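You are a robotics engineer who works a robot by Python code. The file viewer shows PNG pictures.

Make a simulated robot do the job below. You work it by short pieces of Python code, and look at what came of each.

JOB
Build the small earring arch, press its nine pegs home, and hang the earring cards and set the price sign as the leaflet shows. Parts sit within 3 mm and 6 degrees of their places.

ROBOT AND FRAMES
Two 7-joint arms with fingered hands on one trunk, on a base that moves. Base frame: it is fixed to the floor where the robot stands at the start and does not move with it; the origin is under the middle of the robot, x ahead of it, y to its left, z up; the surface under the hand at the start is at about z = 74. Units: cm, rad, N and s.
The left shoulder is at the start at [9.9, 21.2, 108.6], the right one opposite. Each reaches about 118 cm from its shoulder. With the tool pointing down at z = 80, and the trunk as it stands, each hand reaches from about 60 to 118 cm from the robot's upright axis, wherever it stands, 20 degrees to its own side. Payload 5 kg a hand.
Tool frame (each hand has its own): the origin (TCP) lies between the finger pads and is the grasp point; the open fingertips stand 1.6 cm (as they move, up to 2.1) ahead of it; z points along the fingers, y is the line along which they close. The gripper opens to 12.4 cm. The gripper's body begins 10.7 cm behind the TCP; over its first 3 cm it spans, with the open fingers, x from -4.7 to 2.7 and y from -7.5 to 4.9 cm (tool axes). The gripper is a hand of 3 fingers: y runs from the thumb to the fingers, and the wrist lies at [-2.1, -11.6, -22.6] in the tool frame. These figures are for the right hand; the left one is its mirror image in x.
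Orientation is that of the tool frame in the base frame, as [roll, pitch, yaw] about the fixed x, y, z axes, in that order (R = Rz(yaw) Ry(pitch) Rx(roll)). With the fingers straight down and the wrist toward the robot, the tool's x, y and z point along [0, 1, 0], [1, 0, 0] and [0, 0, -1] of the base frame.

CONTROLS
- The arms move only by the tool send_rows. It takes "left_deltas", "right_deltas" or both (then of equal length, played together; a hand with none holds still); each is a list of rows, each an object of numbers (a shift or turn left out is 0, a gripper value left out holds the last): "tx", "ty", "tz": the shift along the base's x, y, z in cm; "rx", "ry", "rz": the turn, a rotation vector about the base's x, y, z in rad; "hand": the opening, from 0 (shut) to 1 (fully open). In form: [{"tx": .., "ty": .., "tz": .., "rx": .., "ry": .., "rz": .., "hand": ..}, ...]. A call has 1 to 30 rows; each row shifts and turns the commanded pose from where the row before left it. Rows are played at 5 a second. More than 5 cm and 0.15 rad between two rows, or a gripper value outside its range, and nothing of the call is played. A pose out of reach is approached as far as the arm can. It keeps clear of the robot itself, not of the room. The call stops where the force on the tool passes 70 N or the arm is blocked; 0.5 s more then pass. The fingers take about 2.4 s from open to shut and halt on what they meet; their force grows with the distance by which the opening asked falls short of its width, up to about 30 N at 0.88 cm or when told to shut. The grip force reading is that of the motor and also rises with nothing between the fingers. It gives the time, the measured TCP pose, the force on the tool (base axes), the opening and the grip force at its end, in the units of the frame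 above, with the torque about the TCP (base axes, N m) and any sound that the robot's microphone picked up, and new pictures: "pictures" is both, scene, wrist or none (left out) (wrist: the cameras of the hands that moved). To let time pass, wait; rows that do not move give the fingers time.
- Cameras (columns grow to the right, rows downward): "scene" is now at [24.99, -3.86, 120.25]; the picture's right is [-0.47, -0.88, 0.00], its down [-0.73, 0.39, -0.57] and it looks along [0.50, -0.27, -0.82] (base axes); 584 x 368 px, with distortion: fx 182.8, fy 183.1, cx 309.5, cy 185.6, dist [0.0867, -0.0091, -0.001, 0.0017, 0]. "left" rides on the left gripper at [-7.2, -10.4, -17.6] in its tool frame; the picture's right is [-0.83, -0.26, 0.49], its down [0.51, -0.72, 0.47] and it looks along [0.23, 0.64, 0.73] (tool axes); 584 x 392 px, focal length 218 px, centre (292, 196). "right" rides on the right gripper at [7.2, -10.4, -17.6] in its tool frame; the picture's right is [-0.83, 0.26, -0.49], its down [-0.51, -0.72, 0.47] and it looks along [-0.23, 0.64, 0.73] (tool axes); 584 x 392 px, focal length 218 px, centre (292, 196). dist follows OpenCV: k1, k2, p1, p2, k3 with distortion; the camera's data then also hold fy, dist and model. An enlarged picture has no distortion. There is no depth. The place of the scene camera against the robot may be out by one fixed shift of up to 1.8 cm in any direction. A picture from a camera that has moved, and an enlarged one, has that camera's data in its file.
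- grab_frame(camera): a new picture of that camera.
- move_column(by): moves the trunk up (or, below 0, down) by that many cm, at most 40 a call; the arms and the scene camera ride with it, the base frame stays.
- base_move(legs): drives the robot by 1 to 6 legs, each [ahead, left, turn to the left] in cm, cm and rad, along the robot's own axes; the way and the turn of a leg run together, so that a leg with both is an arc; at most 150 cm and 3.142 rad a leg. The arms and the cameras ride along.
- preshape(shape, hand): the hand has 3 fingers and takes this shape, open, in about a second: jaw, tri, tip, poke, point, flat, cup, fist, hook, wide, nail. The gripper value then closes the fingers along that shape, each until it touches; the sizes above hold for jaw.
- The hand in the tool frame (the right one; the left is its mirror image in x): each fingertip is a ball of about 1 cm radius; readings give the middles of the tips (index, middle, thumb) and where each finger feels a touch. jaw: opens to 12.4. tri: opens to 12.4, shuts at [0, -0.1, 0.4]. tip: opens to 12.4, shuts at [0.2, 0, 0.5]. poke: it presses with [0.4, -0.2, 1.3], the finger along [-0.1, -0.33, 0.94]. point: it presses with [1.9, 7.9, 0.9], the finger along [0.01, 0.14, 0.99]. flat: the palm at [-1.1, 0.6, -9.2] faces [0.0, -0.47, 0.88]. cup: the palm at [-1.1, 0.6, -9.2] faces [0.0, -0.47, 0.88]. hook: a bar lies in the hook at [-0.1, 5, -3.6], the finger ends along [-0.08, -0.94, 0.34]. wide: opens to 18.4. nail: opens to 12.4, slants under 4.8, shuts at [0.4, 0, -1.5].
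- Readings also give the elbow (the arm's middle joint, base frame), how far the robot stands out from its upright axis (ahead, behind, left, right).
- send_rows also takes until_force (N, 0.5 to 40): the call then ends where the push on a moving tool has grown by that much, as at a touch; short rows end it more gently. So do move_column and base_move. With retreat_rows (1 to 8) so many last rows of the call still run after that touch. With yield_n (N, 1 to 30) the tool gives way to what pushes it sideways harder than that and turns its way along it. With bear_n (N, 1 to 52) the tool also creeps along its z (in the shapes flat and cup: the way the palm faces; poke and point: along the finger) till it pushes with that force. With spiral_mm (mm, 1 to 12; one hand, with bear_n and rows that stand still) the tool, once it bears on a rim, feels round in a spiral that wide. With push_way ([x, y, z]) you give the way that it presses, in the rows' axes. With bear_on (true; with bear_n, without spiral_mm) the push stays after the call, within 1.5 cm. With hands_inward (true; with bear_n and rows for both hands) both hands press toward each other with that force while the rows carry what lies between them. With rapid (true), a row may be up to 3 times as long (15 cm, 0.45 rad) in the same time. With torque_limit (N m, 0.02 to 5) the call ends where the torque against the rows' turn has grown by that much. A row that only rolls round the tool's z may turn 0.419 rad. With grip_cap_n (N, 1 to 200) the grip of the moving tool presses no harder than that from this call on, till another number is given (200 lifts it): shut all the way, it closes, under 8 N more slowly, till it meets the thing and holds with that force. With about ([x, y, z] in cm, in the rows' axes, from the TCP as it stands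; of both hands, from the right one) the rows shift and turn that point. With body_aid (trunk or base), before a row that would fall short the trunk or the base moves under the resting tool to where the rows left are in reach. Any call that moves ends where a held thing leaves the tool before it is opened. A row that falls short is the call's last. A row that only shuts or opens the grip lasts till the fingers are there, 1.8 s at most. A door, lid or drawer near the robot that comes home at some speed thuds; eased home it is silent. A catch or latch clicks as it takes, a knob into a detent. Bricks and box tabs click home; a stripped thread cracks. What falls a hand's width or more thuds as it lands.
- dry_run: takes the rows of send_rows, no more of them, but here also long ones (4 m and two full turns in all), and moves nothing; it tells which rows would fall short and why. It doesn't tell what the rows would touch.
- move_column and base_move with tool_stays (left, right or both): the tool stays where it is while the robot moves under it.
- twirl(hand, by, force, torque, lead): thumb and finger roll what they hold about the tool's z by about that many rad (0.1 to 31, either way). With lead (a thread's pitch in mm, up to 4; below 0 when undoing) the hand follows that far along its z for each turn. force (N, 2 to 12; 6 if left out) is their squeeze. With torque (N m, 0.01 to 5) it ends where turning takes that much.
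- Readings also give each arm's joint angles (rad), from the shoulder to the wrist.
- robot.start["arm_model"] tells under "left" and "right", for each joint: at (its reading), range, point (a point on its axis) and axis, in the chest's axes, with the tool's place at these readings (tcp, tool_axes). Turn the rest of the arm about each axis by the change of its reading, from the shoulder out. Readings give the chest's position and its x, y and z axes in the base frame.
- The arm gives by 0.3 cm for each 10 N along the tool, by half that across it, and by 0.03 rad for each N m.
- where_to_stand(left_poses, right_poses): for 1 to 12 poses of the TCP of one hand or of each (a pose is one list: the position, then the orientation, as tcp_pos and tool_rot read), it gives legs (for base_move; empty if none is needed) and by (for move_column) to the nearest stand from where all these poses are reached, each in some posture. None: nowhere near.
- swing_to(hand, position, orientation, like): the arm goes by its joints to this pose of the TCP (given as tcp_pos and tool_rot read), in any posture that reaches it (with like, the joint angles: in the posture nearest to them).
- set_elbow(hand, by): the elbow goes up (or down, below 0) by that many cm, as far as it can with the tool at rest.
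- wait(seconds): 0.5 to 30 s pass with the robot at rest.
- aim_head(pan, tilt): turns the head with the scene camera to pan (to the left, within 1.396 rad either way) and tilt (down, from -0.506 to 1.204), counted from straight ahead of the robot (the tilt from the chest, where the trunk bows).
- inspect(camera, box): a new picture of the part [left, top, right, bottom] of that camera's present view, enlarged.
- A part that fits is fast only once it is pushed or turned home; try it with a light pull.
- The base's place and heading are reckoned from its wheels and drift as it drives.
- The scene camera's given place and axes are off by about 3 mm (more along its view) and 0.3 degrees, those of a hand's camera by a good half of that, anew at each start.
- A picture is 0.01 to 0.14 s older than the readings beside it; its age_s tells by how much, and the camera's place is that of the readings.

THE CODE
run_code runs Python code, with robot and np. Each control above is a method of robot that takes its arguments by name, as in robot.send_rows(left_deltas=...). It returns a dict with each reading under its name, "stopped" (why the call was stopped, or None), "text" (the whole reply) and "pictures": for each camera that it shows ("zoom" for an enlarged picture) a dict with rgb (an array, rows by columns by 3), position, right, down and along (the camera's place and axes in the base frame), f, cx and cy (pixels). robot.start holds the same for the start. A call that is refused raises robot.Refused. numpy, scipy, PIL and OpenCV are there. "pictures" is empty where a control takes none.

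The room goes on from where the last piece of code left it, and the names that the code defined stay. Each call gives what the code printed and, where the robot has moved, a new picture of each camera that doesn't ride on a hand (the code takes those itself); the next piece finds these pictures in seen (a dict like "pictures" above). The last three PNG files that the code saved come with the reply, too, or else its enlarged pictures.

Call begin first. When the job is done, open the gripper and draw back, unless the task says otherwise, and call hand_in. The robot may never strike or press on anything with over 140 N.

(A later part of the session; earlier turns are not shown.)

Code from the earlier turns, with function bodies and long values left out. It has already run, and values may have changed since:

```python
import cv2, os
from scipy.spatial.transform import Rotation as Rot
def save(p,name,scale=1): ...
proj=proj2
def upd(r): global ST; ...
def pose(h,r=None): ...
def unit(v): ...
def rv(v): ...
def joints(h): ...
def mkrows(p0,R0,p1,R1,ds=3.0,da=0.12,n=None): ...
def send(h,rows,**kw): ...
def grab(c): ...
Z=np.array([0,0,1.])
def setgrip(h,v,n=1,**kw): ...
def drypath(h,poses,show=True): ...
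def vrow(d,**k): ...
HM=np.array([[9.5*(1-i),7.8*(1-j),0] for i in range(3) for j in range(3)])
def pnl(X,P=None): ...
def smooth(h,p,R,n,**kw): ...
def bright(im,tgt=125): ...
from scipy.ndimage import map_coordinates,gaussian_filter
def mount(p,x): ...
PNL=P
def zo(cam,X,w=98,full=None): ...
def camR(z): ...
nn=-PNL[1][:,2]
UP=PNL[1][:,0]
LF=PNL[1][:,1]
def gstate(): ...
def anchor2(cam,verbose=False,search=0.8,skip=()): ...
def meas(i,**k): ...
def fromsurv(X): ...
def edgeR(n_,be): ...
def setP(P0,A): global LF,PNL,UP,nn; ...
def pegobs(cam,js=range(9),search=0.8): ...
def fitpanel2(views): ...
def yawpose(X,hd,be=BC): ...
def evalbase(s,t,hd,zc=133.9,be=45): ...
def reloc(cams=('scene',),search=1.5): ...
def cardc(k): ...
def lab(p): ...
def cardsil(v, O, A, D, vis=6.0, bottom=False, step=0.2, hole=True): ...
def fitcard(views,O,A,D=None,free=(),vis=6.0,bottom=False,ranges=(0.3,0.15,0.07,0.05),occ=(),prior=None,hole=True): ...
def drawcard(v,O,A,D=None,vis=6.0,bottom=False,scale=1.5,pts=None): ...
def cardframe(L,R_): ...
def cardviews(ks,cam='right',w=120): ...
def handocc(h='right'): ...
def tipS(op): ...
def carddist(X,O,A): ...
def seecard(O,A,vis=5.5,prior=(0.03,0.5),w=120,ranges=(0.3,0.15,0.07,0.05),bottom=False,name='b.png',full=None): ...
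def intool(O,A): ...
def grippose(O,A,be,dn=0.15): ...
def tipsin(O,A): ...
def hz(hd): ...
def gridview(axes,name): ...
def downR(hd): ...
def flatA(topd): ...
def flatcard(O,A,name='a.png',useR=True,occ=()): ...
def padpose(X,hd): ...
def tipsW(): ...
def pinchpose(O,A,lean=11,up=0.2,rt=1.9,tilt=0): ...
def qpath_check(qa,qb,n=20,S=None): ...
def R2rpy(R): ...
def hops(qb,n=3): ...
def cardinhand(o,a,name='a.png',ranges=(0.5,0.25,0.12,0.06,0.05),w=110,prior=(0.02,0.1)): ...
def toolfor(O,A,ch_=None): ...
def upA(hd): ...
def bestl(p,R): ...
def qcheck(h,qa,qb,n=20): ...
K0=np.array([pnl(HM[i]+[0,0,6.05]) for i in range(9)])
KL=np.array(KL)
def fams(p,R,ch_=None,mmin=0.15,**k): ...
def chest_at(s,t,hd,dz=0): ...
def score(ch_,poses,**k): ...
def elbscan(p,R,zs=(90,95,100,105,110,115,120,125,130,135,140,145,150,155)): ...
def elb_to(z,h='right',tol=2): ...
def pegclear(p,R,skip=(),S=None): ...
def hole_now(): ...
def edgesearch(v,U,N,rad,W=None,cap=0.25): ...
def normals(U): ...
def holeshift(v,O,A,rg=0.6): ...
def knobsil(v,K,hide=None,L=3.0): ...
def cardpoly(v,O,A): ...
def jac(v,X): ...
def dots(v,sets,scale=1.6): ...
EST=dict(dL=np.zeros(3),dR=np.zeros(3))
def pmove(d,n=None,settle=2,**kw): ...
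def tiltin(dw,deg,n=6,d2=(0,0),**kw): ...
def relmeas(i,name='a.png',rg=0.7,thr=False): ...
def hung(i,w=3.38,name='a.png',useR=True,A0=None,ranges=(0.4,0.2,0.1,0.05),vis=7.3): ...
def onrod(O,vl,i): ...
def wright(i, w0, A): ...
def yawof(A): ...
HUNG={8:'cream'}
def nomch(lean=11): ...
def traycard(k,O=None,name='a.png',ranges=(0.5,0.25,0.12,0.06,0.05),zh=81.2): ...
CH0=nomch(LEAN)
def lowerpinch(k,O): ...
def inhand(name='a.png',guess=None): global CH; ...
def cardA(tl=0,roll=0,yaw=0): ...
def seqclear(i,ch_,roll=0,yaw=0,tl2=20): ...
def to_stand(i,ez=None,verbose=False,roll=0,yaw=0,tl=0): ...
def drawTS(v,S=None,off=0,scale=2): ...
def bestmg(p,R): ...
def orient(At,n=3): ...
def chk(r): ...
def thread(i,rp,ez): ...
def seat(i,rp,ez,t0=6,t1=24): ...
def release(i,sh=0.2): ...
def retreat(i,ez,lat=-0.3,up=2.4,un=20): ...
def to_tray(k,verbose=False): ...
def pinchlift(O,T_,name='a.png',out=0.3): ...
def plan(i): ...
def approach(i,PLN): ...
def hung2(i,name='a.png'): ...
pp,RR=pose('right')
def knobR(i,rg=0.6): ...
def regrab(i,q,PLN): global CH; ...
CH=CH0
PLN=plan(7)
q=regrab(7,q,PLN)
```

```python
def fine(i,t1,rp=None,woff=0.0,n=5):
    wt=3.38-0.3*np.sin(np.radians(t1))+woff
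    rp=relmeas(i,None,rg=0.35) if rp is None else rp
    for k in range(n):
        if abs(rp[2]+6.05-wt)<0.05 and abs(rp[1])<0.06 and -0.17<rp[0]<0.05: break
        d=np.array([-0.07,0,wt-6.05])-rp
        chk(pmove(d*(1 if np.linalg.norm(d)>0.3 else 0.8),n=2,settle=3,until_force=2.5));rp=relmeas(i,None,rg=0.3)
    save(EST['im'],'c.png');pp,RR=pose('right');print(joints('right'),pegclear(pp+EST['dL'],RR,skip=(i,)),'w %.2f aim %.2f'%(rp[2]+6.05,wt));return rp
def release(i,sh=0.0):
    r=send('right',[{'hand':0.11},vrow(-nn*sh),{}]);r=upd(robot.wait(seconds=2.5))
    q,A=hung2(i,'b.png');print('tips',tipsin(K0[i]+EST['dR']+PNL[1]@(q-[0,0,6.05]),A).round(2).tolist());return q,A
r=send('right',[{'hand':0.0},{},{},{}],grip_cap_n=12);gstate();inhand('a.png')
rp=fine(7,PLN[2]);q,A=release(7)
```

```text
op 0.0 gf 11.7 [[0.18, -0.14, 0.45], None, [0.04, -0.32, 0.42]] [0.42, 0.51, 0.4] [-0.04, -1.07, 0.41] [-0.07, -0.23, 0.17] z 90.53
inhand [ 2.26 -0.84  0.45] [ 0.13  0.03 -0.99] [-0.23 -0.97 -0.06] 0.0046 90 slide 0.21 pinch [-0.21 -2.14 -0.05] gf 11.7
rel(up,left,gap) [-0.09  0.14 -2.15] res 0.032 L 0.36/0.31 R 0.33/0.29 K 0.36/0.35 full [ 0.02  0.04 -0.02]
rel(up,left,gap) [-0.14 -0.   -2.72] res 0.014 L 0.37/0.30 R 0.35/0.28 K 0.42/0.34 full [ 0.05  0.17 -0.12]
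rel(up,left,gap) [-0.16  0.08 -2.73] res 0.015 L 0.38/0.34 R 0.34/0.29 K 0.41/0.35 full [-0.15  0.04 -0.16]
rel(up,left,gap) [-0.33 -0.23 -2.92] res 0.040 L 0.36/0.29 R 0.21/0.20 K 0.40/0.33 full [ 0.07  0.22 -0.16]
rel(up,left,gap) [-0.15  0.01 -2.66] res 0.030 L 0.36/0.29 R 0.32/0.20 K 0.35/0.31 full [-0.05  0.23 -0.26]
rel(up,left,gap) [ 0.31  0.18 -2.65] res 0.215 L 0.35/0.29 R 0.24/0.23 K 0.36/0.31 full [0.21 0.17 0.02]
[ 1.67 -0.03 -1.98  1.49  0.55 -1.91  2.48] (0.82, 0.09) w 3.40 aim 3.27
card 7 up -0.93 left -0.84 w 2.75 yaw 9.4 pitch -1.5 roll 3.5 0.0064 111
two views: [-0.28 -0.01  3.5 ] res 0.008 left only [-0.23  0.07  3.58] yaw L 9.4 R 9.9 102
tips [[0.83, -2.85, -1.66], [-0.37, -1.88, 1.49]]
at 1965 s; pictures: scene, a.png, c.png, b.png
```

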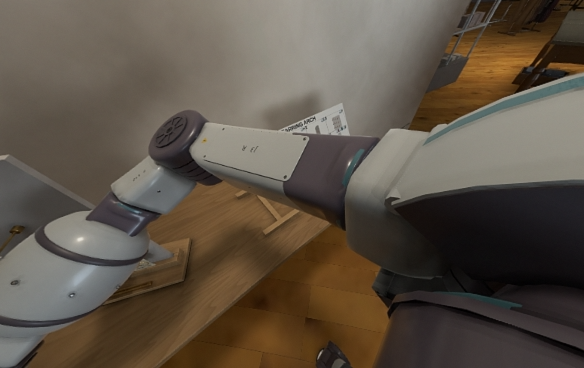

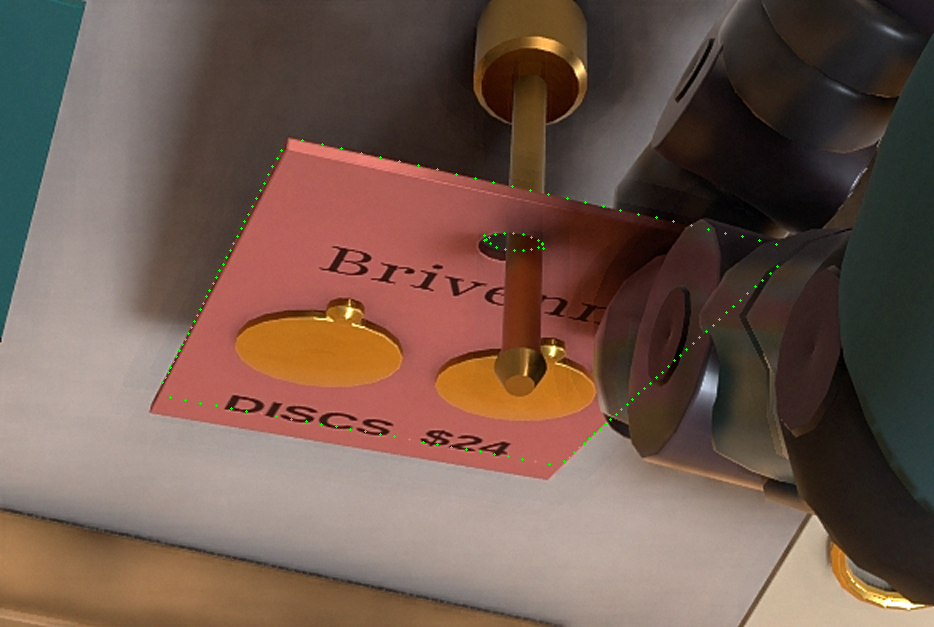

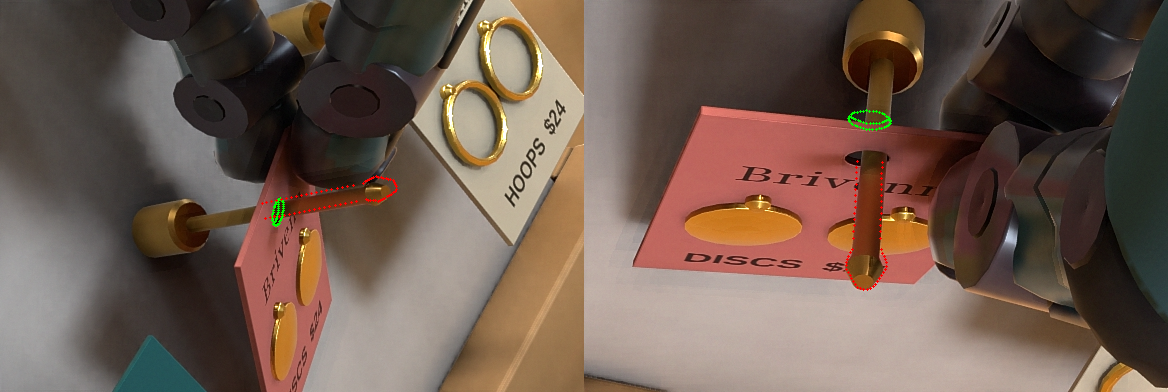

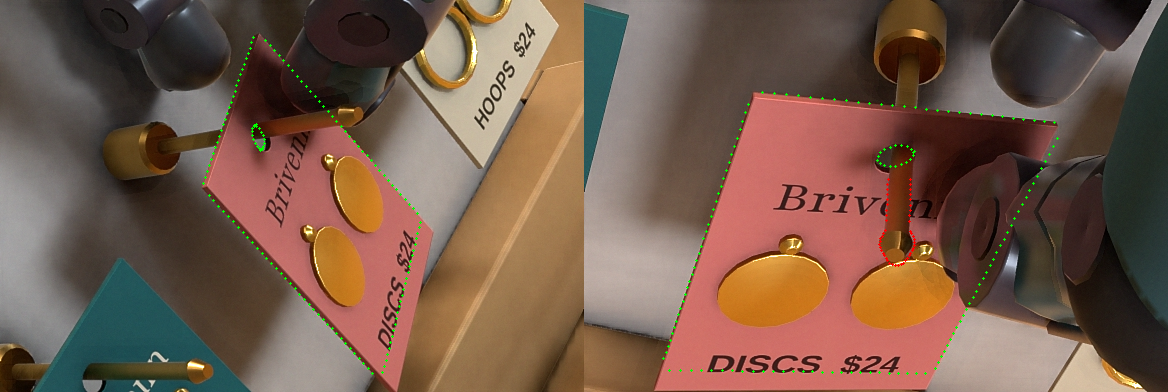

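```python
def hung(i,w=3.38,name='a.png',useR=True,A0=None,ranges=(0.4,0.2,0.1,0.05),vis=7.3,yws=(0,-0.12,0.12,0.25,-0.25)):
    x,fl_=anchor2('left');O=pnl(HM[i]+[-0.135,0,w])+(KL[i]-K0[i]);lf=unit(LF*[1,1,0]);A=A0 if A0 is not None else np.column_stack([Z,lf,np.cross(Z,lf)])
    vl=mount(zo('left',O-Z*2.4,w=110,full=fl_),x)
    best=None
    for yw in yws:
        for dw in (0,0.3):
            o=fitcard([vl],O-nn*dw,rv([0,0,yw])@A,vis=vis,bottom=True,ranges=ranges,prior=(0.02,0.05))
            if best is None or o[4]-o[3]*1000>best[4]-best[3]*1000: best=o
    O,A,D,e,ni=best;rp=PNL[1].T@(O-KL[i]);ang=np.degrees(Rot.from_matrix(PNL[1].T@A).as_rotvec())
    print('card',i,'up %.2f left %.2f w %.2f'%(rp[0],rp[1],rp[2]+6.05),'yaw %.1f pitch %.1f roll %.1f'%tuple(ang),round(e,4),ni)
    if name: save(drawcard(vl,O,A,vis=vis,bottom=True,scale=1.6),name)
    return O,A,vl
q,A=hung2(7,'b.png');print('tips',tipsin(K0[7]+EST['dR']+PNL[1]@(q-[0,0,6.05]),A).round(2).tolist())
pp,RR=pose('right');print('tips in panel axes',((tipsW()[[0,2]]-K0[7]-EST['dR'])@PNL[1]+[0,0,6.05]).round(2).tolist())
```

```text
card 7 up -0.12 left 0.30 w 3.80 yaw 11.3 pitch 0.1 roll 1.5 0.0059 129
two views: [-0.31  0.03  3.54] res 0.017 left only [-0.27  0.11  3.62] yaw L 11.3 R 11.3 107
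tips [[1.01, -2.92, -1.58], [-0.3, -1.89, 1.51]]
tips in panel axes [[0.77, -2.49, 1.43], [-0.56, -2.13, 4.65]]
at 1965 s; pictures: b.png
```

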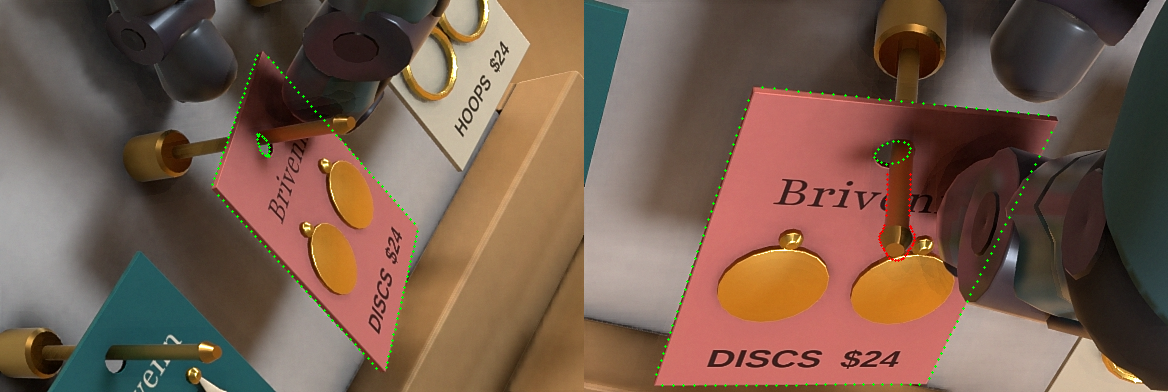

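```python
chk(pmove([-0.05,0.35,0.4],n=3));upd(robot.wait(seconds=1))
x,full=anchor2('left');print(x.round(4))
def knobcheck(js=range(9),name='a.png'):
    x,full=anchor2('left');tiles=[];out={}
    for i in js:
        v=mount(zo('left',KL[i],full=full),x);U,N,kn,n_=knobsil(v,KL[i],L=1.6);sh,s,s2=edgesearch(v,U,N,12,W=np.where(kn,1.5,0.7))
        out[i]=(PNL[1].T@np.linalg.pinv(jac(v,KL[i]))@sh).round(2).tolist()
        im=dots(v,[(U,(255,0,0))],2);u=(proj(v,KL[i])[0]*2).astype(int);tiles.append(cv2.resize(im[max(0,u[1]-90):u[1]+90,max(0,u[0]-140):u[0]+80],(330,270)))
    while len(tiles)%3: tiles.append(tiles[0]*0)
    save(np.vstack([np.hstack(tiles[j:j+3]) for j in range(0,len(tiles),3)]),name);print(out)
knobcheck()
q,A=hung2(7,'b.png');print('tips in panel axes',((tipsW()[[0,2]]-K0[7]-EST['dR'])@PNL[1]+[0,0,6.05]).round(2).tolist())
```

```text
[-0.35 -0.22  0.38 -0.01  0.01 -0.  ]
{0: [0.02, 0.0, -0.0], 1: [0.03, 0.02, -0.02], 2: [0.01, -0.0, 0.0], 3: [0.04, -0.01, -0.01], 4: [0.02, -0.01, 0.0], 5: [-0.4, 0.06, 0.09], 6: [0.01, -0.05, 0.03], 7: [-0.04, 0.07, -0.05], 8: [-0.37, 0.14, 0.12]}
card 7 up -0.12 left 0.26 w 3.79 yaw 11.3 pitch 0.1 roll 1.7 0.0049 126
two views: [-0.31  0.01  3.55] res 0.007 left only [-0.26  0.09  3.63] yaw L 11.3 R 11.3 102
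tips in panel axes [[0.68, -2.15, 1.93], [-0.65, -1.79, 5.15]]
at 1967 s; pictures: scene, a.png, b.png
```

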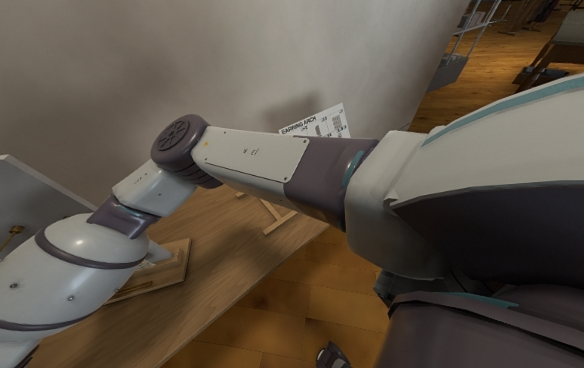

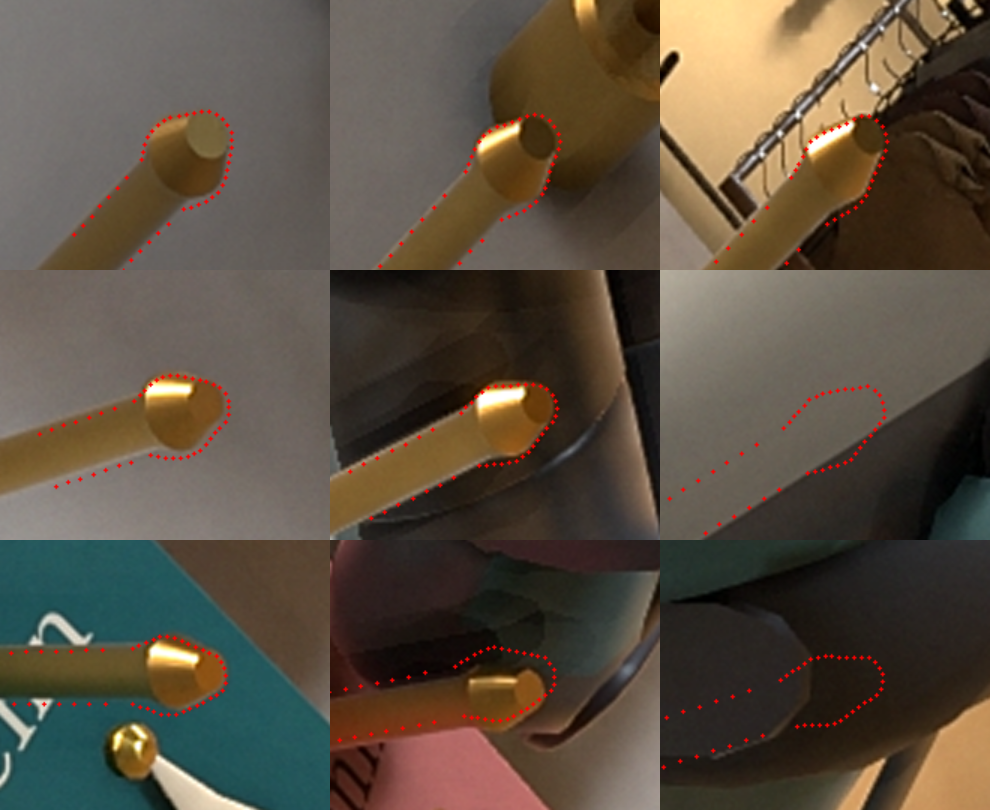

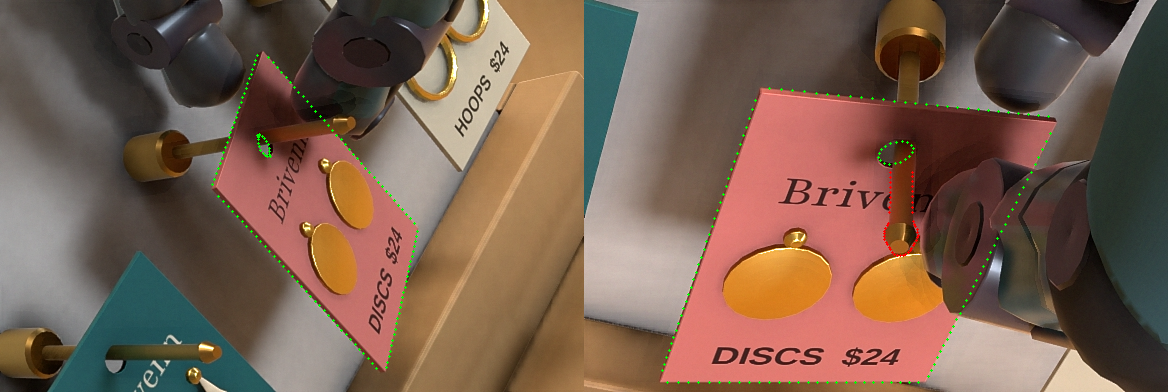

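```python
def knobL(i,v,rg=0.25,L=1.6):
    U,N,kn,n_=knobsil(v,KL[i],L=L);k=v['f']/((KL[i]-v['position'])@v['along']);sh,s,s2=edgesearch(v,U,N,int(rg*k),W=np.where(kn,1.5,0.7))
    return KL[i]+np.linalg.pinv(jac(v,KL[i]))@sh,s,U+sh
def relmeas(i,name='a.png',rg=0.7,rgr=0.35):
    O,A=hole_now();fr=grab('right');x,fl_=anchor2('left')
    OL=O+EST['dL'];vl=mount(zo('left',(OL*2+KL[i])/3,w=98,full=fl_),x)
    KR=K0[i]+EST['dR'];vr=zo('right',(O+KR)/2,w=98,full=fr);g0=(KL[i]-OL)@nn
    Kl=KL[i];Ukl=knobsil(vl,Kl)[0];skl=0
    if g0<-1.3 or g0>3.2:
        K_,skl,U_=knobL(i,vl,L=min(1.6,abs(g0)-0.3))
        if skl>0.33: Kl,Ukl=K_,U_
    shl,sl,sl2,Ul=holeshift(vl,OL,A,rg);shr,sr,sr2,Ur=holeshift(vr,O,A,rgr)
    if g0<-0.7: Uk,Nk,kn,n_=knobsil(vr,KR,None,L=max(0.9,-g0-0.3))
    else: Uk,Nk,kn,n_=knobsil(vr,KR,cardpoly(vr,O,A)+shr.astype(np.float32),L=3.8)
    k=vr['f']/((KR-vr['position'])@vr['along']);full_=kn.sum()>=24
    shk,sk,sk2=edgesearch(vr,Uk,Nk,int(rg*k),W=np.where(kn,1.5,0.7))
    if not full_: shk=n_*(shk@n_)
    Jl,Jr=jac(vl,OL),jac(vr,O);Jk=jac(vr,KR)
    rows=[];rhs=[];kl=np.linalg.norm(Jl,2);kr=np.linalg.norm(Jr,2)
    rows.append(Jl/kl);rhs.append((Jl@(OL-Kl)+shl)/kl)
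    b=Jr@(O-KR)+shr-Jr@np.linalg.pinv(Jk)@shk
    if full_: rows.append(Jr/kr);rhs.append(b/kr)
    else: rows.append((n_@Jr)[None]/kr);rhs.append([n_@b/kr])
    M=np.vstack(rows);y=np.concatenate(rhs);r=np.linalg.lstsq(M,y,rcond=None)[0];res=np.abs(M@r-y).max()
    good=res<0.045 and sl>0.3 and sr>0.285 and sk>0.3
    if good:
        EST['dL']=Kl+r-O;EST['dR']=O+np.linalg.pinv(Jr)@shr-r-K0[i]
        if g0>3.2: KL[i]=Kl
    EST['views']=(vl,vr);EST['q']=(res,sl,sr,sk);EST['good']=good
    a=dots(vl,[(Ul+shl,(0,255,0)),(Ukl,(255,0,0))],1.0);b=dots(vr,[(Ur+shr,(0,255,0)),(Uk+shk,(255,0,0))],1.0)
    EST['im']=np.hstack([a,b])
    if name: save(EST['im'],name)
    rp=PNL[1].T@r
    print('rel',rp.round(2),'res %.3f'%res,'L %.2f/%.2f R %.2f/%.2f K %.2f/%.2f KL %.2f'%(sl,sl2,sr,sr2,sk,sk2,skl),'full' if full_ else 'lat',(PNL[1].T@np.linalg.pinv(Jr)@shr).round(2),'' if good else 'POOR')
    if not good: save(EST['im'],'a.png');raise RuntimeError('poor fit')
    return rp
def hung2(i,name='a.png',yws=(0,-0.12,0.12)):
    O,A,vl=hung(i,name=None,yws=yws);Kl,skl,Ukl=knobL(i,vl)
    if skl>0.33: KL[i]=Kl
    q=onrod(O,vl,i)
    KR=K0[i]+EST['dR'];Or=KR+PNL[1]@(q-[0,0,6.05]);vr=zo('right',(Or*2+KR)/3-Z*0.8,w=110)
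    Uk,Nk,kn,n_=knobsil(vr,KR,None,L=1.8);k=vr['f']/((KR-vr['position'])@vr['along'])
    shk,sk,sk2=edgesearch(vr,Uk,Nk,int(0.45*k),W=np.where(kn,1.5,0.7));dK=np.linalg.pinv(jac(vr,KR))@shk;KR=KR+dK;Or=Or+dK;EST['dR']=KR-K0[i]
    O2,A2,D,e,ni=fitcard([vr],Or,A,vis=7.3,bottom=True,occ=handocc(),ranges=(0.25,0.12,0.06,0.05),prior=(0.05,0.5))
    Jl,Jr=jac(vl,O),jac(vr,O2);kl,kr=np.linalg.norm(Jl,2),np.linalg.norm(Jr,2)
    M=np.vstack([Jl/kl,Jr/kr]);y=np.r_[Jl@(O-KL[i])/kl,Jr@(O2-KR)/kr];r=np.linalg.lstsq(M,y,rcond=None)[0];rp=PNL[1].T@r+[0,0,6.05]
    im=drawcard(vr,O2,A2,vis=7.3,bottom=True,scale=1.0);il=drawcard(vl,O,A,vis=7.3,bottom=True,scale=1.0)
    for u in (Uk+shk): cv2.circle(im,(int(u[0]),int(u[1])),1,(255,0,0),-1)
    for u in Ukl: cv2.circle(il,(int(u[0]),int(u[1])),1,(255,0,0),-1)
    if name: save(np.hstack([il,im]),name)
    print('two views:',rp.round(2),'res %.3f'%np.abs(M@r-y).max(),'left only',q.round(2),'yaw L %.1f R %.1f'%(yawof(A),yawof(A2)),ni,'knobs %.2f %.2f'%(skl,sk));return rp,A
q,A=hung2(7,'b.png',yws=(0.2,))
elb_to(135,tol=2)
r=send('right',[{'hand':0.0},{},{},{}],grip_cap_n=12);gstate();inhand('c.png');EST['dL']=-EST['dR']
rp=relmeas(7,'a.png',rg=0.45)
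```

```text
card 7 up -0.11 left 0.27 w 3.80 yaw 11.3 pitch 0.1 roll 1.7 0.006 127
two views: [-0.18  0.05  3.7 ] res 0.007 left only [-0.2   0.05  3.69] yaw L 11.3 R 11.4 102 knobs 0.44 0.41
elbow [33.86, -4.79, 133.58] [ 1.9  -0.19 -2.29  1.48  0.92 -1.71  2.72]
  op 0.0 gf 12.0 [[0.17, 0.0, 0.45], None, [0.16, -0.05, 0.57]] [0.35, 0.56, 0.6] [-0.01, -0.85, 0.26] [0.11, -0.14, -0.02] z 91.04
inhand [ 1.81 -0.66  1.15] [ 0.17  0.1  -0.98] [-0.24 -0.96 -0.14] 0.003 105 slide -0.01 pinch [ 0.47 -1.8   0.  ] gf 12.0
rel [-0.12  0.04 -2.65] res 0.003 L 0.38/0.32 R 0.35/0.28 K 0.37/0.31 KL 0.44 full [ 0.01 -0.   -0.01]
at 1971 s; pictures: scene, b.png, c.png, a.png
```

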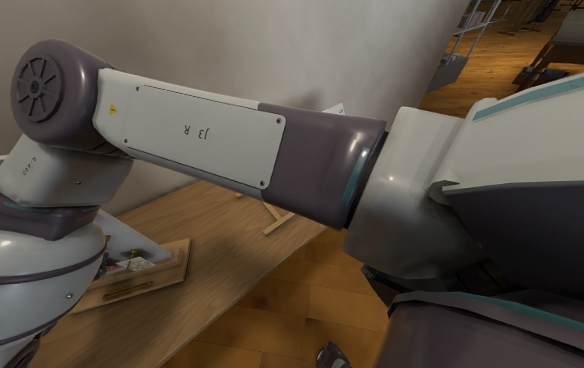

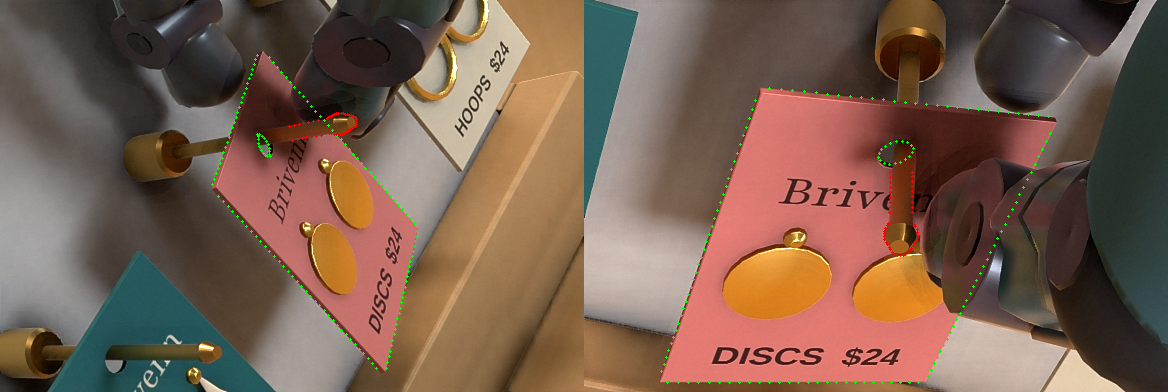

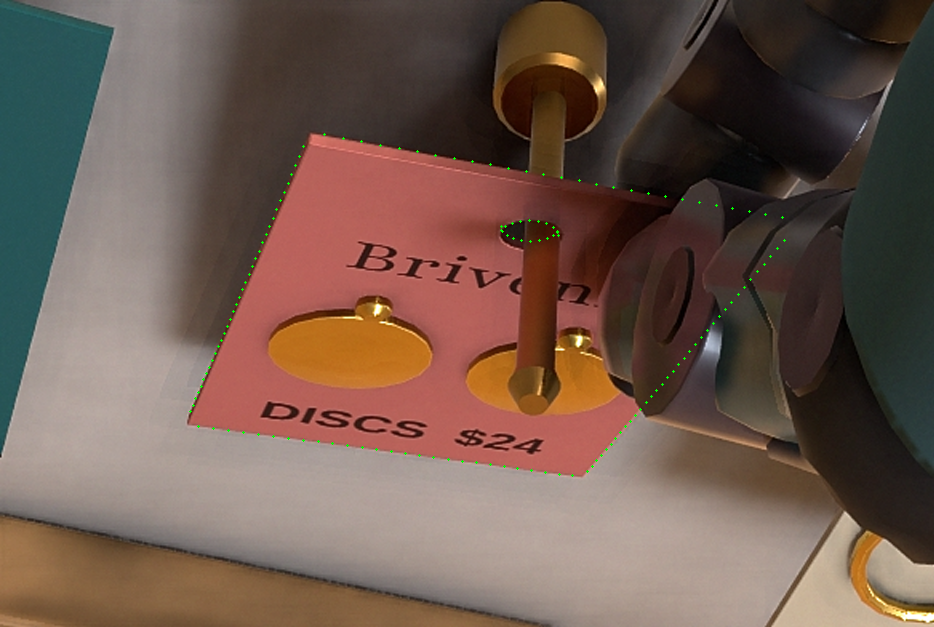

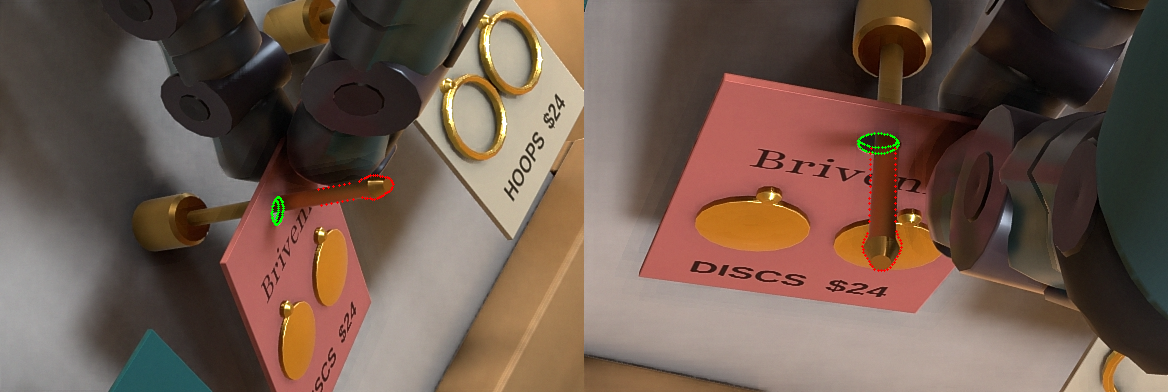

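```python
def cardyaw():
    O,A=hole_now();l=PNL[1].T@A[:,1];return float(np.degrees(np.arctan2(l[2],l[1]))),float(np.degrees(np.arcsin(-(PNL[1].T@A[:,2])[0])))
print(cardyaw(),yawof(hole_now()[1]))
def fine(i,rp,woff=0.0,n=4,ytgt=0.0):
    yw,t1=cardyaw();wt=3.38-0.3*np.sin(np.radians(t1))+woff
    if abs(rp[0])>0.07 or abs(rp[1])>0.07: chk(pmove([-rp[0],-rp[1],0],n=1,settle=1));rp=rp*[0,0,1]
    if abs(yw-ytgt)>1.5:
        O,A=hole_now();orient(rv(-UP*np.radians(yw-ytgt))@A);send('right',[{}]);print('yaw now',cardyaw())
    rp=relmeas(i,None,rg=0.35)
    for k in range(n):
        if abs(rp[2]+6.05-wt)<0.06 and abs(rp[1])<0.075: break
        d=np.array([0,0,wt-6.05])-rp
        if np.hypot(d[0],d[1])>0.08: chk(pmove([d[0]*0.9,d[1]*0.9,0],n=1,settle=1));d=d*[0,0,1]
        chk(pmove(d*(1 if np.linalg.norm(d)>0.3 else 0.85),n=2,settle=3,until_force=2.5));rp=relmeas(i,None,rg=0.3)
    save(EST['im'],'c.png');pp,RR=pose('right');print(joints('right'),pegclear(pp+EST['dL'],RR,skip=(i,)),'w %.2f aim %.2f'%(rp[2]+6.05,wt));return rp
rp=fine(7,rp)
```

```text
(3.9510614483626383, 19.01331494215305) 4.349367010977337
yaw now (0.15989971531902442, 19.042978011934235)
rel [ 0.11  0.11 -2.61] res 0.009 L 0.36/0.33 R 0.36/0.31 K 0.38/0.31 KL 0.44 full [ 0.05  0.05 -0.06] 
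rel [-0.05  0.02 -2.83] res 0.006 L 0.37/0.29 R 0.35/0.33 K 0.39/0.31 KL 0.44 full [ 0.02  0.11 -0.06] 
rel [-0.01 -0.07 -2.75] res 0.006 L 0.36/0.32 R 0.35/0.29 K 0.40/0.33 KL 0.44 full [ 0.02  0.04 -0.04] 
[ 1.74 -0.1  -2.06  1.44  0.71 -1.89  2.59] (0.91, 0.66) w 3.30 aim 3.28
at 1976 s; pictures: scene, c.png
```

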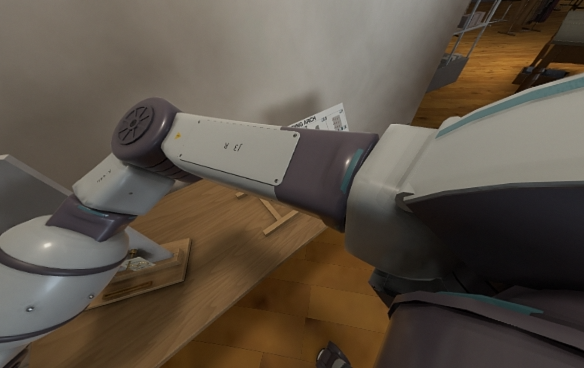

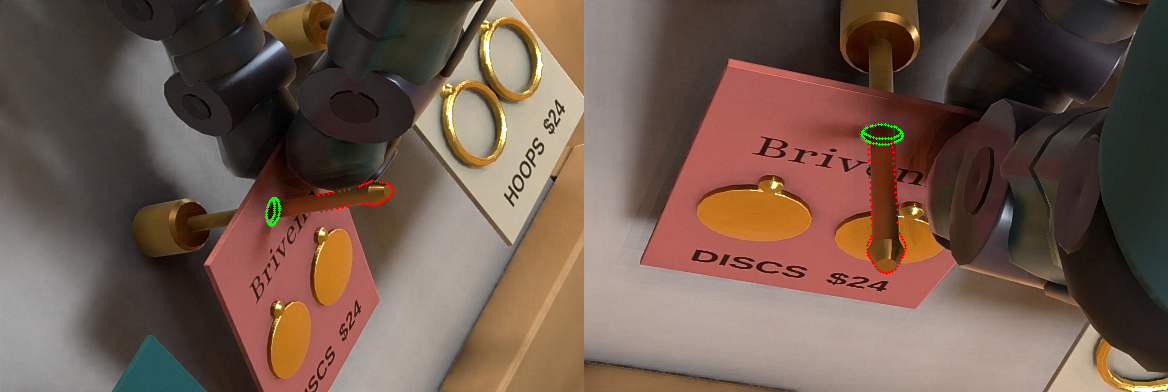

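```python
q,A=release(7)
```

```text
card 7 up -0.07 left 0.13 w 3.58 yaw -0.4 pitch -0.2 roll 0.0 0.008 111
two views: [-0.09  0.03  3.5 ] res 0.002 left only [-0.12 -0.01  3.47] yaw L -0.4 R -1.0 112 knobs 0.45 0.40
tips [[1.31, -2.28, -1.74], [-0.0, -1.79, 1.45]]
at 1980 s; pictures: scene, b.png
```

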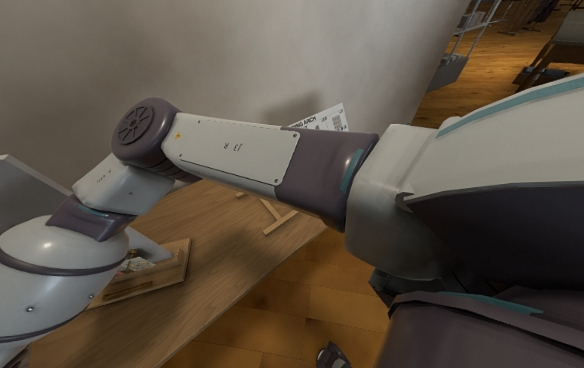

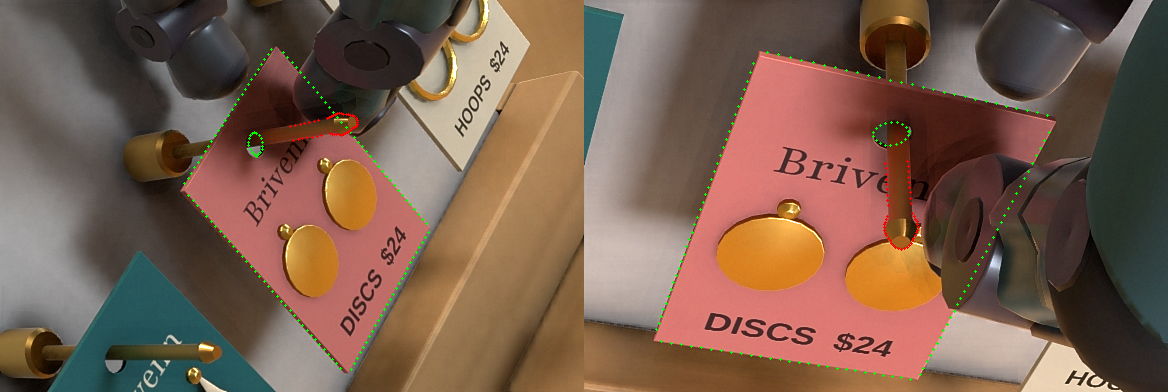

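```python
from scipy.optimize import minimize
def alledges(v,O,A,T):
    P=[];D=[];toc=A.T@(v['position']-O);tl=np.arange(-2.6,2.61,0.13);tv=np.arange(-6.2,1.01,0.13)
    for o in (T/2,-T/2):
        for vis,X,d in [(toc[0]>1.15,np.stack([tl*0+1.15,tl,tl*0+o],1),(0,1,0)),(toc[0]<-6.35,np.stack([tl*0-6.35,tl,tl*0+o],1),(0,1,0)),(toc[1]>2.75,np.stack([tv,tv*0+2.75,tv*0+o],1),(1,0,0)),(toc[1]<-2.75,np.stack([tv,tv*0-2.75,tv*0+o],1),(1,0,0))]:
            if o>0 or vis: P.append(X);D.append(np.tile(d,(len(X),1)))
    t=np.arange(24)*np.pi/12;P.append(np.stack([0.325*np.cos(t),0.325*np.sin(t),t*0+T/2],1));D.append(np.stack([-np.sin(t),np.cos(t),t*0],1))
    return np.vstack(P),np.vstack(D)
def refine(v,O,A,T=0.1,occ=(),freeT=False):
    L=gaussian_filter(lab(v)[...,:4].astype(np.float32),(0.7,0.7,0));gy,gx=np.gradient(L,axis=(0,1));H_,W_=L.shape[:2]
    P,D=alledges(v,O,A,T);X=P@A.T+O;U=proj(v,X);Tn=proj(v,X+0.01*D@A.T)-U;N=np.stack([Tn[:,1],-Tn[:,0]],1);N/=np.linalg.norm(N,axis=1,keepdims=True)
    ok=(U[:,0]>6)&(U[:,0]<W_-6)&(U[:,1]>6)&(U[:,1]<H_-6);d=X-v['position'];L_=np.linalg.norm(d,axis=1);d/=L_[:,None]
    for cc,rr in occ: ok&=~((np.linalg.norm(np.cross(cc-v['position'],d),axis=1)<rr)&((cc-v['position'])@d.T<L_+rr))
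    P,N=P[ok],N[ok];Rc=camR(v);ray_=unit(O-v['position']);e1=unit(np.cross(ray_,A[:,0]));B=np.column_stack([e1,np.cross(ray_,e1),ray_])
    def mk(x): return O+B@(x[:3]*[0.05,0.05,0.15]),A@rv(x[3:6]*0.015),T+(x[6]*0.02 if freeT else 0)
    def f(x):
        O2,A2,T2=mk(x);U=proj(v,(P*[1,1,T2/T])@A2.T+O2)-0.5;g=0
        for c_ in range(4): g=g+(map_coordinates(gx[...,c_],[U[:,1],U[:,0]],order=1)*N[:,0]+map_coordinates(gy[...,c_],[U[:,1],U[:,0]],order=1)*N[:,1])**2
        return -np.sqrt(np.minimum(np.sqrt(g),0.2)).mean()+1e-4*(x@x)
    best=None
    for dw in (0,-T,T):
        x0=np.zeros(7);x0[:3]=(B.T@A[:,2]*dw)/[0.05,0.05,0.15];x0[2]=0
        s=minimize(f,x0,method='Powell',options=dict(xtol=0.03,ftol=1e-4,maxiter=4,direc=np.eye(7)*0.3))
        if best is None or s.fun<best.fun: best=s
    O2,A2,T2=mk(best.x);return O2,A2,T2,-best.fun,proj(v,(P*[1,1,T2/T])@A2.T+O2)
def hung3(i,name='a.png',yws=(0,),T=0.1,freeT=False,occR=True):
    O,A,vl=hung(i,name=None,yws=yws);Kl,skl,Ukl=knobL(i,vl)
    if skl>0.33: KL[i]=Kl
    O,A,T1,s1,Ul=refine(vl,O,A,T,freeT=freeT);q=onrod(O,vl,i)
    KR=K0[i]+EST['dR'];Or=KR+PNL[1]@(q-[0,0,6.05]);vr=zo('right',(Or*2+KR)/3-Z*1.2,w=110)
    Uk,Nk,kn,n_=knobsil(vr,KR,None,L=1.8);k=vr['f']/((KR-vr['position'])@vr['along'])
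    shk,sk,sk2=edgesearch(vr,Uk,Nk,int(0.45*k),W=np.where(kn,1.5,0.7));dK=np.linalg.pinv(jac(vr,KR))@shk;KR=KR+dK;Or=Or+dK;EST['dR']=KR-K0[i]
    O2,A2,D,e,ni=fitcard([vr],Or,A,vis=7.3,bottom=True,occ=handocc(),ranges=(0.25,0.12,0.06),prior=(0.05,0.5))
    O2,A2,T2,s2,Ur=refine(vr,O2,A2,T,occ=handocc(),freeT=freeT)
    Jl,Jr=jac(vl,O),jac(vr,O2);kl,kr=np.linalg.norm(Jl,2),np.linalg.norm(Jr,2)
    M=np.vstack([Jl/kl,Jr/kr]);y=np.r_[Jl@(O-KL[i])/kl,Jr@(O2-KR)/kr];r=np.linalg.lstsq(M,y,rcond=None)[0];rp=PNL[1].T@r+[0,0,6.05]
    EST['im']=np.hstack([dots(vl,[(Ul[::2],(0,255,0)),(Ukl[::2],(255,0,0))],1.2),dots(vr,[(Ur[::2],(0,255,0)),((Uk+shk)[::2],(255,0,0))],1.2)])
    if name: save(EST['im'],name)
    an=lambda A_:np.degrees(Rot.from_matrix(PNL[1].T@A_).as_rotvec()).round(1)
    print('  => card',i,rp.round(2),'res %.3f'%np.abs(M@r-y).max(),'left only',q.round(2),'ang L',an(A),'R',an(A2),'T %.3f %.3f'%(T1,T2),'s %.2f %.2f knobs %.2f %.2f'%(s1,s2,skl,sk));return rp,A
q,A=hung3(7,'a.png',freeT=True)
```

```text
card 7 up -0.03 left 0.12 w 3.58 yaw -0.4 pitch -0.2 roll 0.1 0.0082 113
  => card 7 [-0.14  0.    3.41] res 0.003 left only [-0.14  0.    3.41] ang L [-0.9  0.   0.7] R [-1.1  0.3  0.9] T 0.076 0.027 s 0.40 0.42 knobs 0.45 0.40
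at 1980 s; pictures: a.png
```

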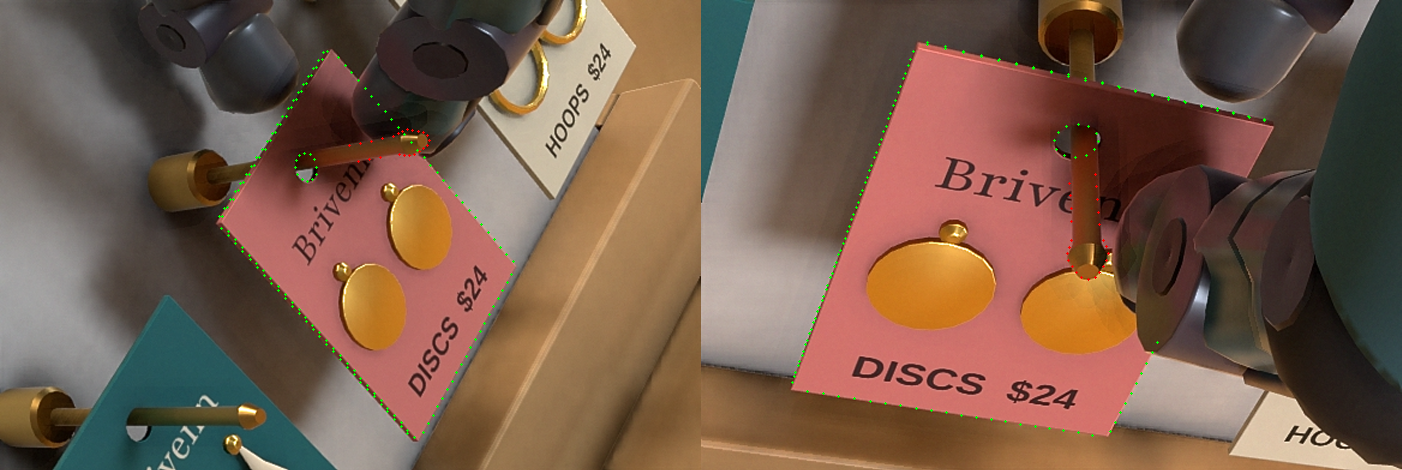

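```python
retreat(7,134,lat=-0.1,up=2.0,un=15);upd(robot.wait(seconds=1))
q,A=hung3(7,'a.png',T=0.11)
pp,RR=pose('right');smooth('right',pp+LF*7.8,RR,6);elb_to(127);upd(robot.wait(seconds=0.5))
q,A=hung3(6,'b.png',T=0.11)
```

```text
[(0.96, 0.66), (0.97, 0.76), (0.94, 2.63), (3.63, 8.61)]
every row is in reach
elbow [33.93, -5.19, 134.28] [ 1.92 -0.18 -2.24  1.48  0.96 -1.77  2.71]
elbow [34.06, -5.24, 134.0] [ 1.9  -0.17 -2.09  1.55  1.09 -1.73  2.71]
[ 1.9  -0.17 -2.09  1.55  1.09 -1.73  2.71]
card 7 up 0.21 left 0.41 w 3.85 yaw 0.6 pitch 0.7 roll -0.7 0.0097 127
  => card 7 [-0.14 -0.01  3.41] res 0.012 left only [-0.14  0.    3.43] ang L [ 0.2  0.7 -0. ] R [-0.8 -0.2  0.8] T 0.110 0.110 s 0.41 0.41 knobs 0.45 0.40
elbow [32.63, -2.49, 125.92] [ 1.7  -0.22 -1.88  1.27  0.85 -1.83  2.46]
card 6 up -0.22 left 0.02 w 3.13 yaw -2.4 pitch -0.1 roll 1.8 0.0077 134
  => card 6 [-0.2   0.06  3.11] res 0.001 left only [-0.19  0.06  3.12] ang L [-3.   0.2  1.7] R [-2.7  0.6  1.8] T 0.110 0.110 s 0.44 0.43 knobs 0.50 0.48
at 1992 s; pictures: scene, a.png, b.png
```

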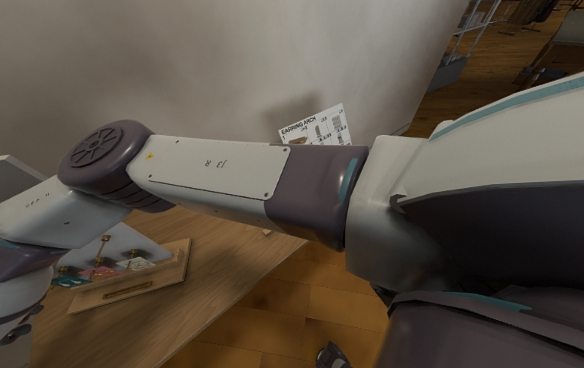

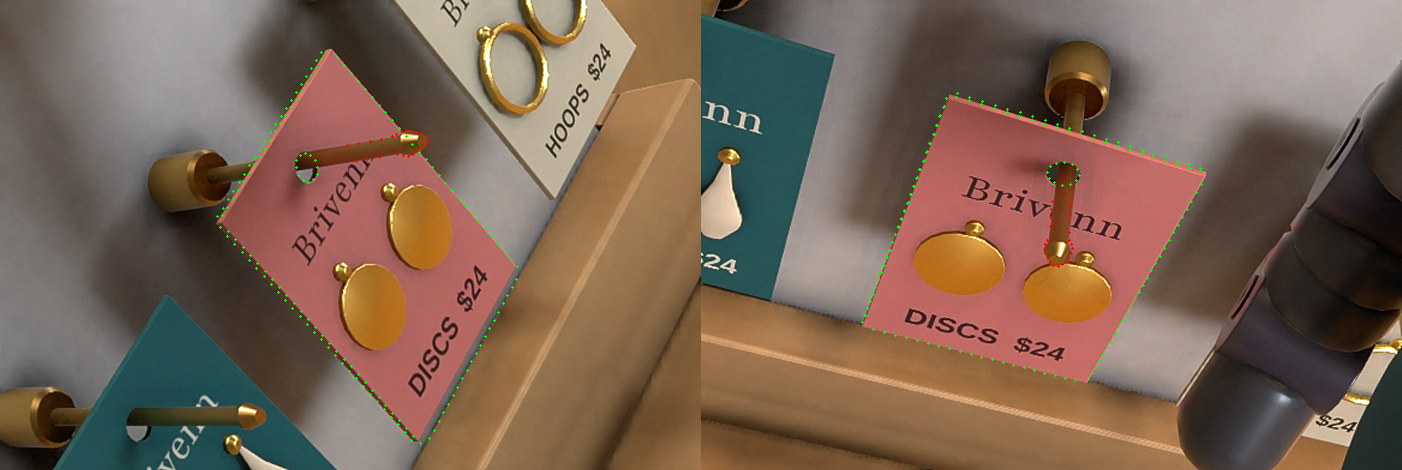

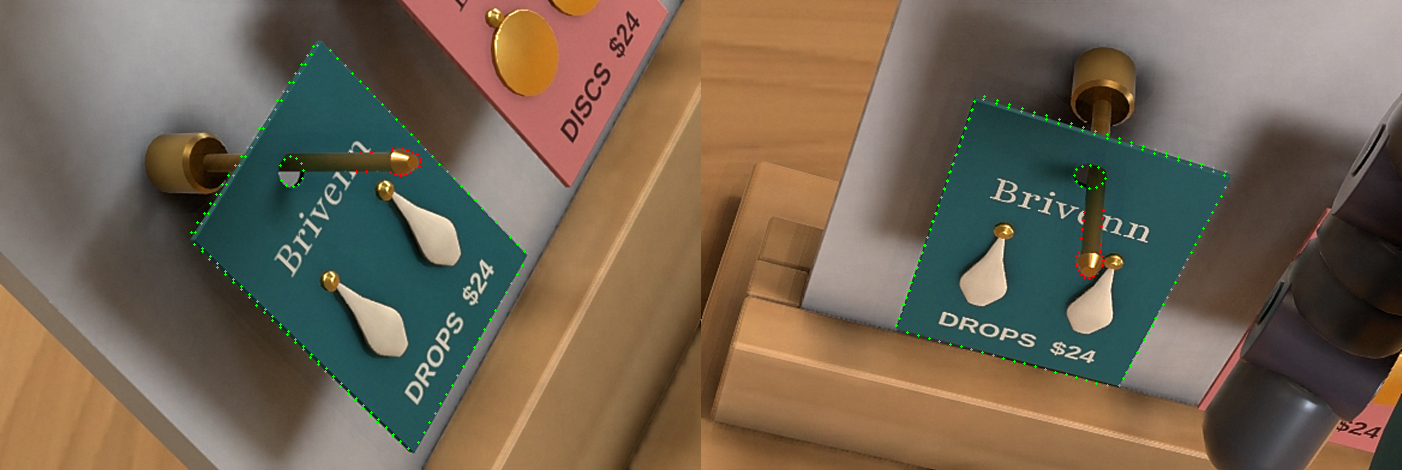

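```python
def scaleview(i,name='a.png',w0=3.38):
    KR=K0[i]+EST['dR'];vr=zo('right',KR+nn*2.3+Z*0.3,w=66)
    Uk,Nk,kn,n_=knobsil(vr,KR,None,L=1.8);k=vr['f']/((KR-vr['position'])@vr['along'])
    shk,sk,sk2=edgesearch(vr,Uk,Nk,int(0.3*k),W=np.where(kn,1.5,0.7));KR=KR+np.linalg.pinv(jac(vr,KR))@shk
    S=2.5;im=cv2.resize(bright(vr['rgb'],115),None,fx=S,fy=S,interpolation=cv2.INTER_CUBIC)
    for u in (Uk+shk)*S: cv2.circle(im,(int(u[0]),int(u[1])),1,(255,0,0),-1)
    t=np.arange(30)*np.pi/15
    for u in proj(vr,KR+np.stack([0.7*np.cos(t),0.7*np.sin(t),0*t+1.35-6.05],1)@PNL[1].T)*S: cv2.circle(im,(int(u[0]),int(u[1])),1,(255,255,0),-1)
    for w_ in np.arange(3.0,3.81,0.1):
        for l0,l1 in((0.3,0.55),(-0.3,-0.55)):
            a,b=proj(vr,KR+np.array([[1.015,l0,w_-6.05],[1.015,l1,w_-6.05]])@PNL[1].T)*S
            cv2.line(im,(int(a[0]),int(a[1])),(int(b[0]),int(b[1])),(0,255,0) if abs(w_-3.4)<0.01 else (255,255,255),1,cv2.LINE_AA)
        if round(w_*10)%2==0: cv2.putText(im,'%.1f'%w_,(int(b[0])+4,int(b[1])+5),0,0.45,(255,255,0),1,cv2.LINE_AA)
    save(im,name)
scaleview(6)
```

```text
at 1992 s; pictures: a.png
```

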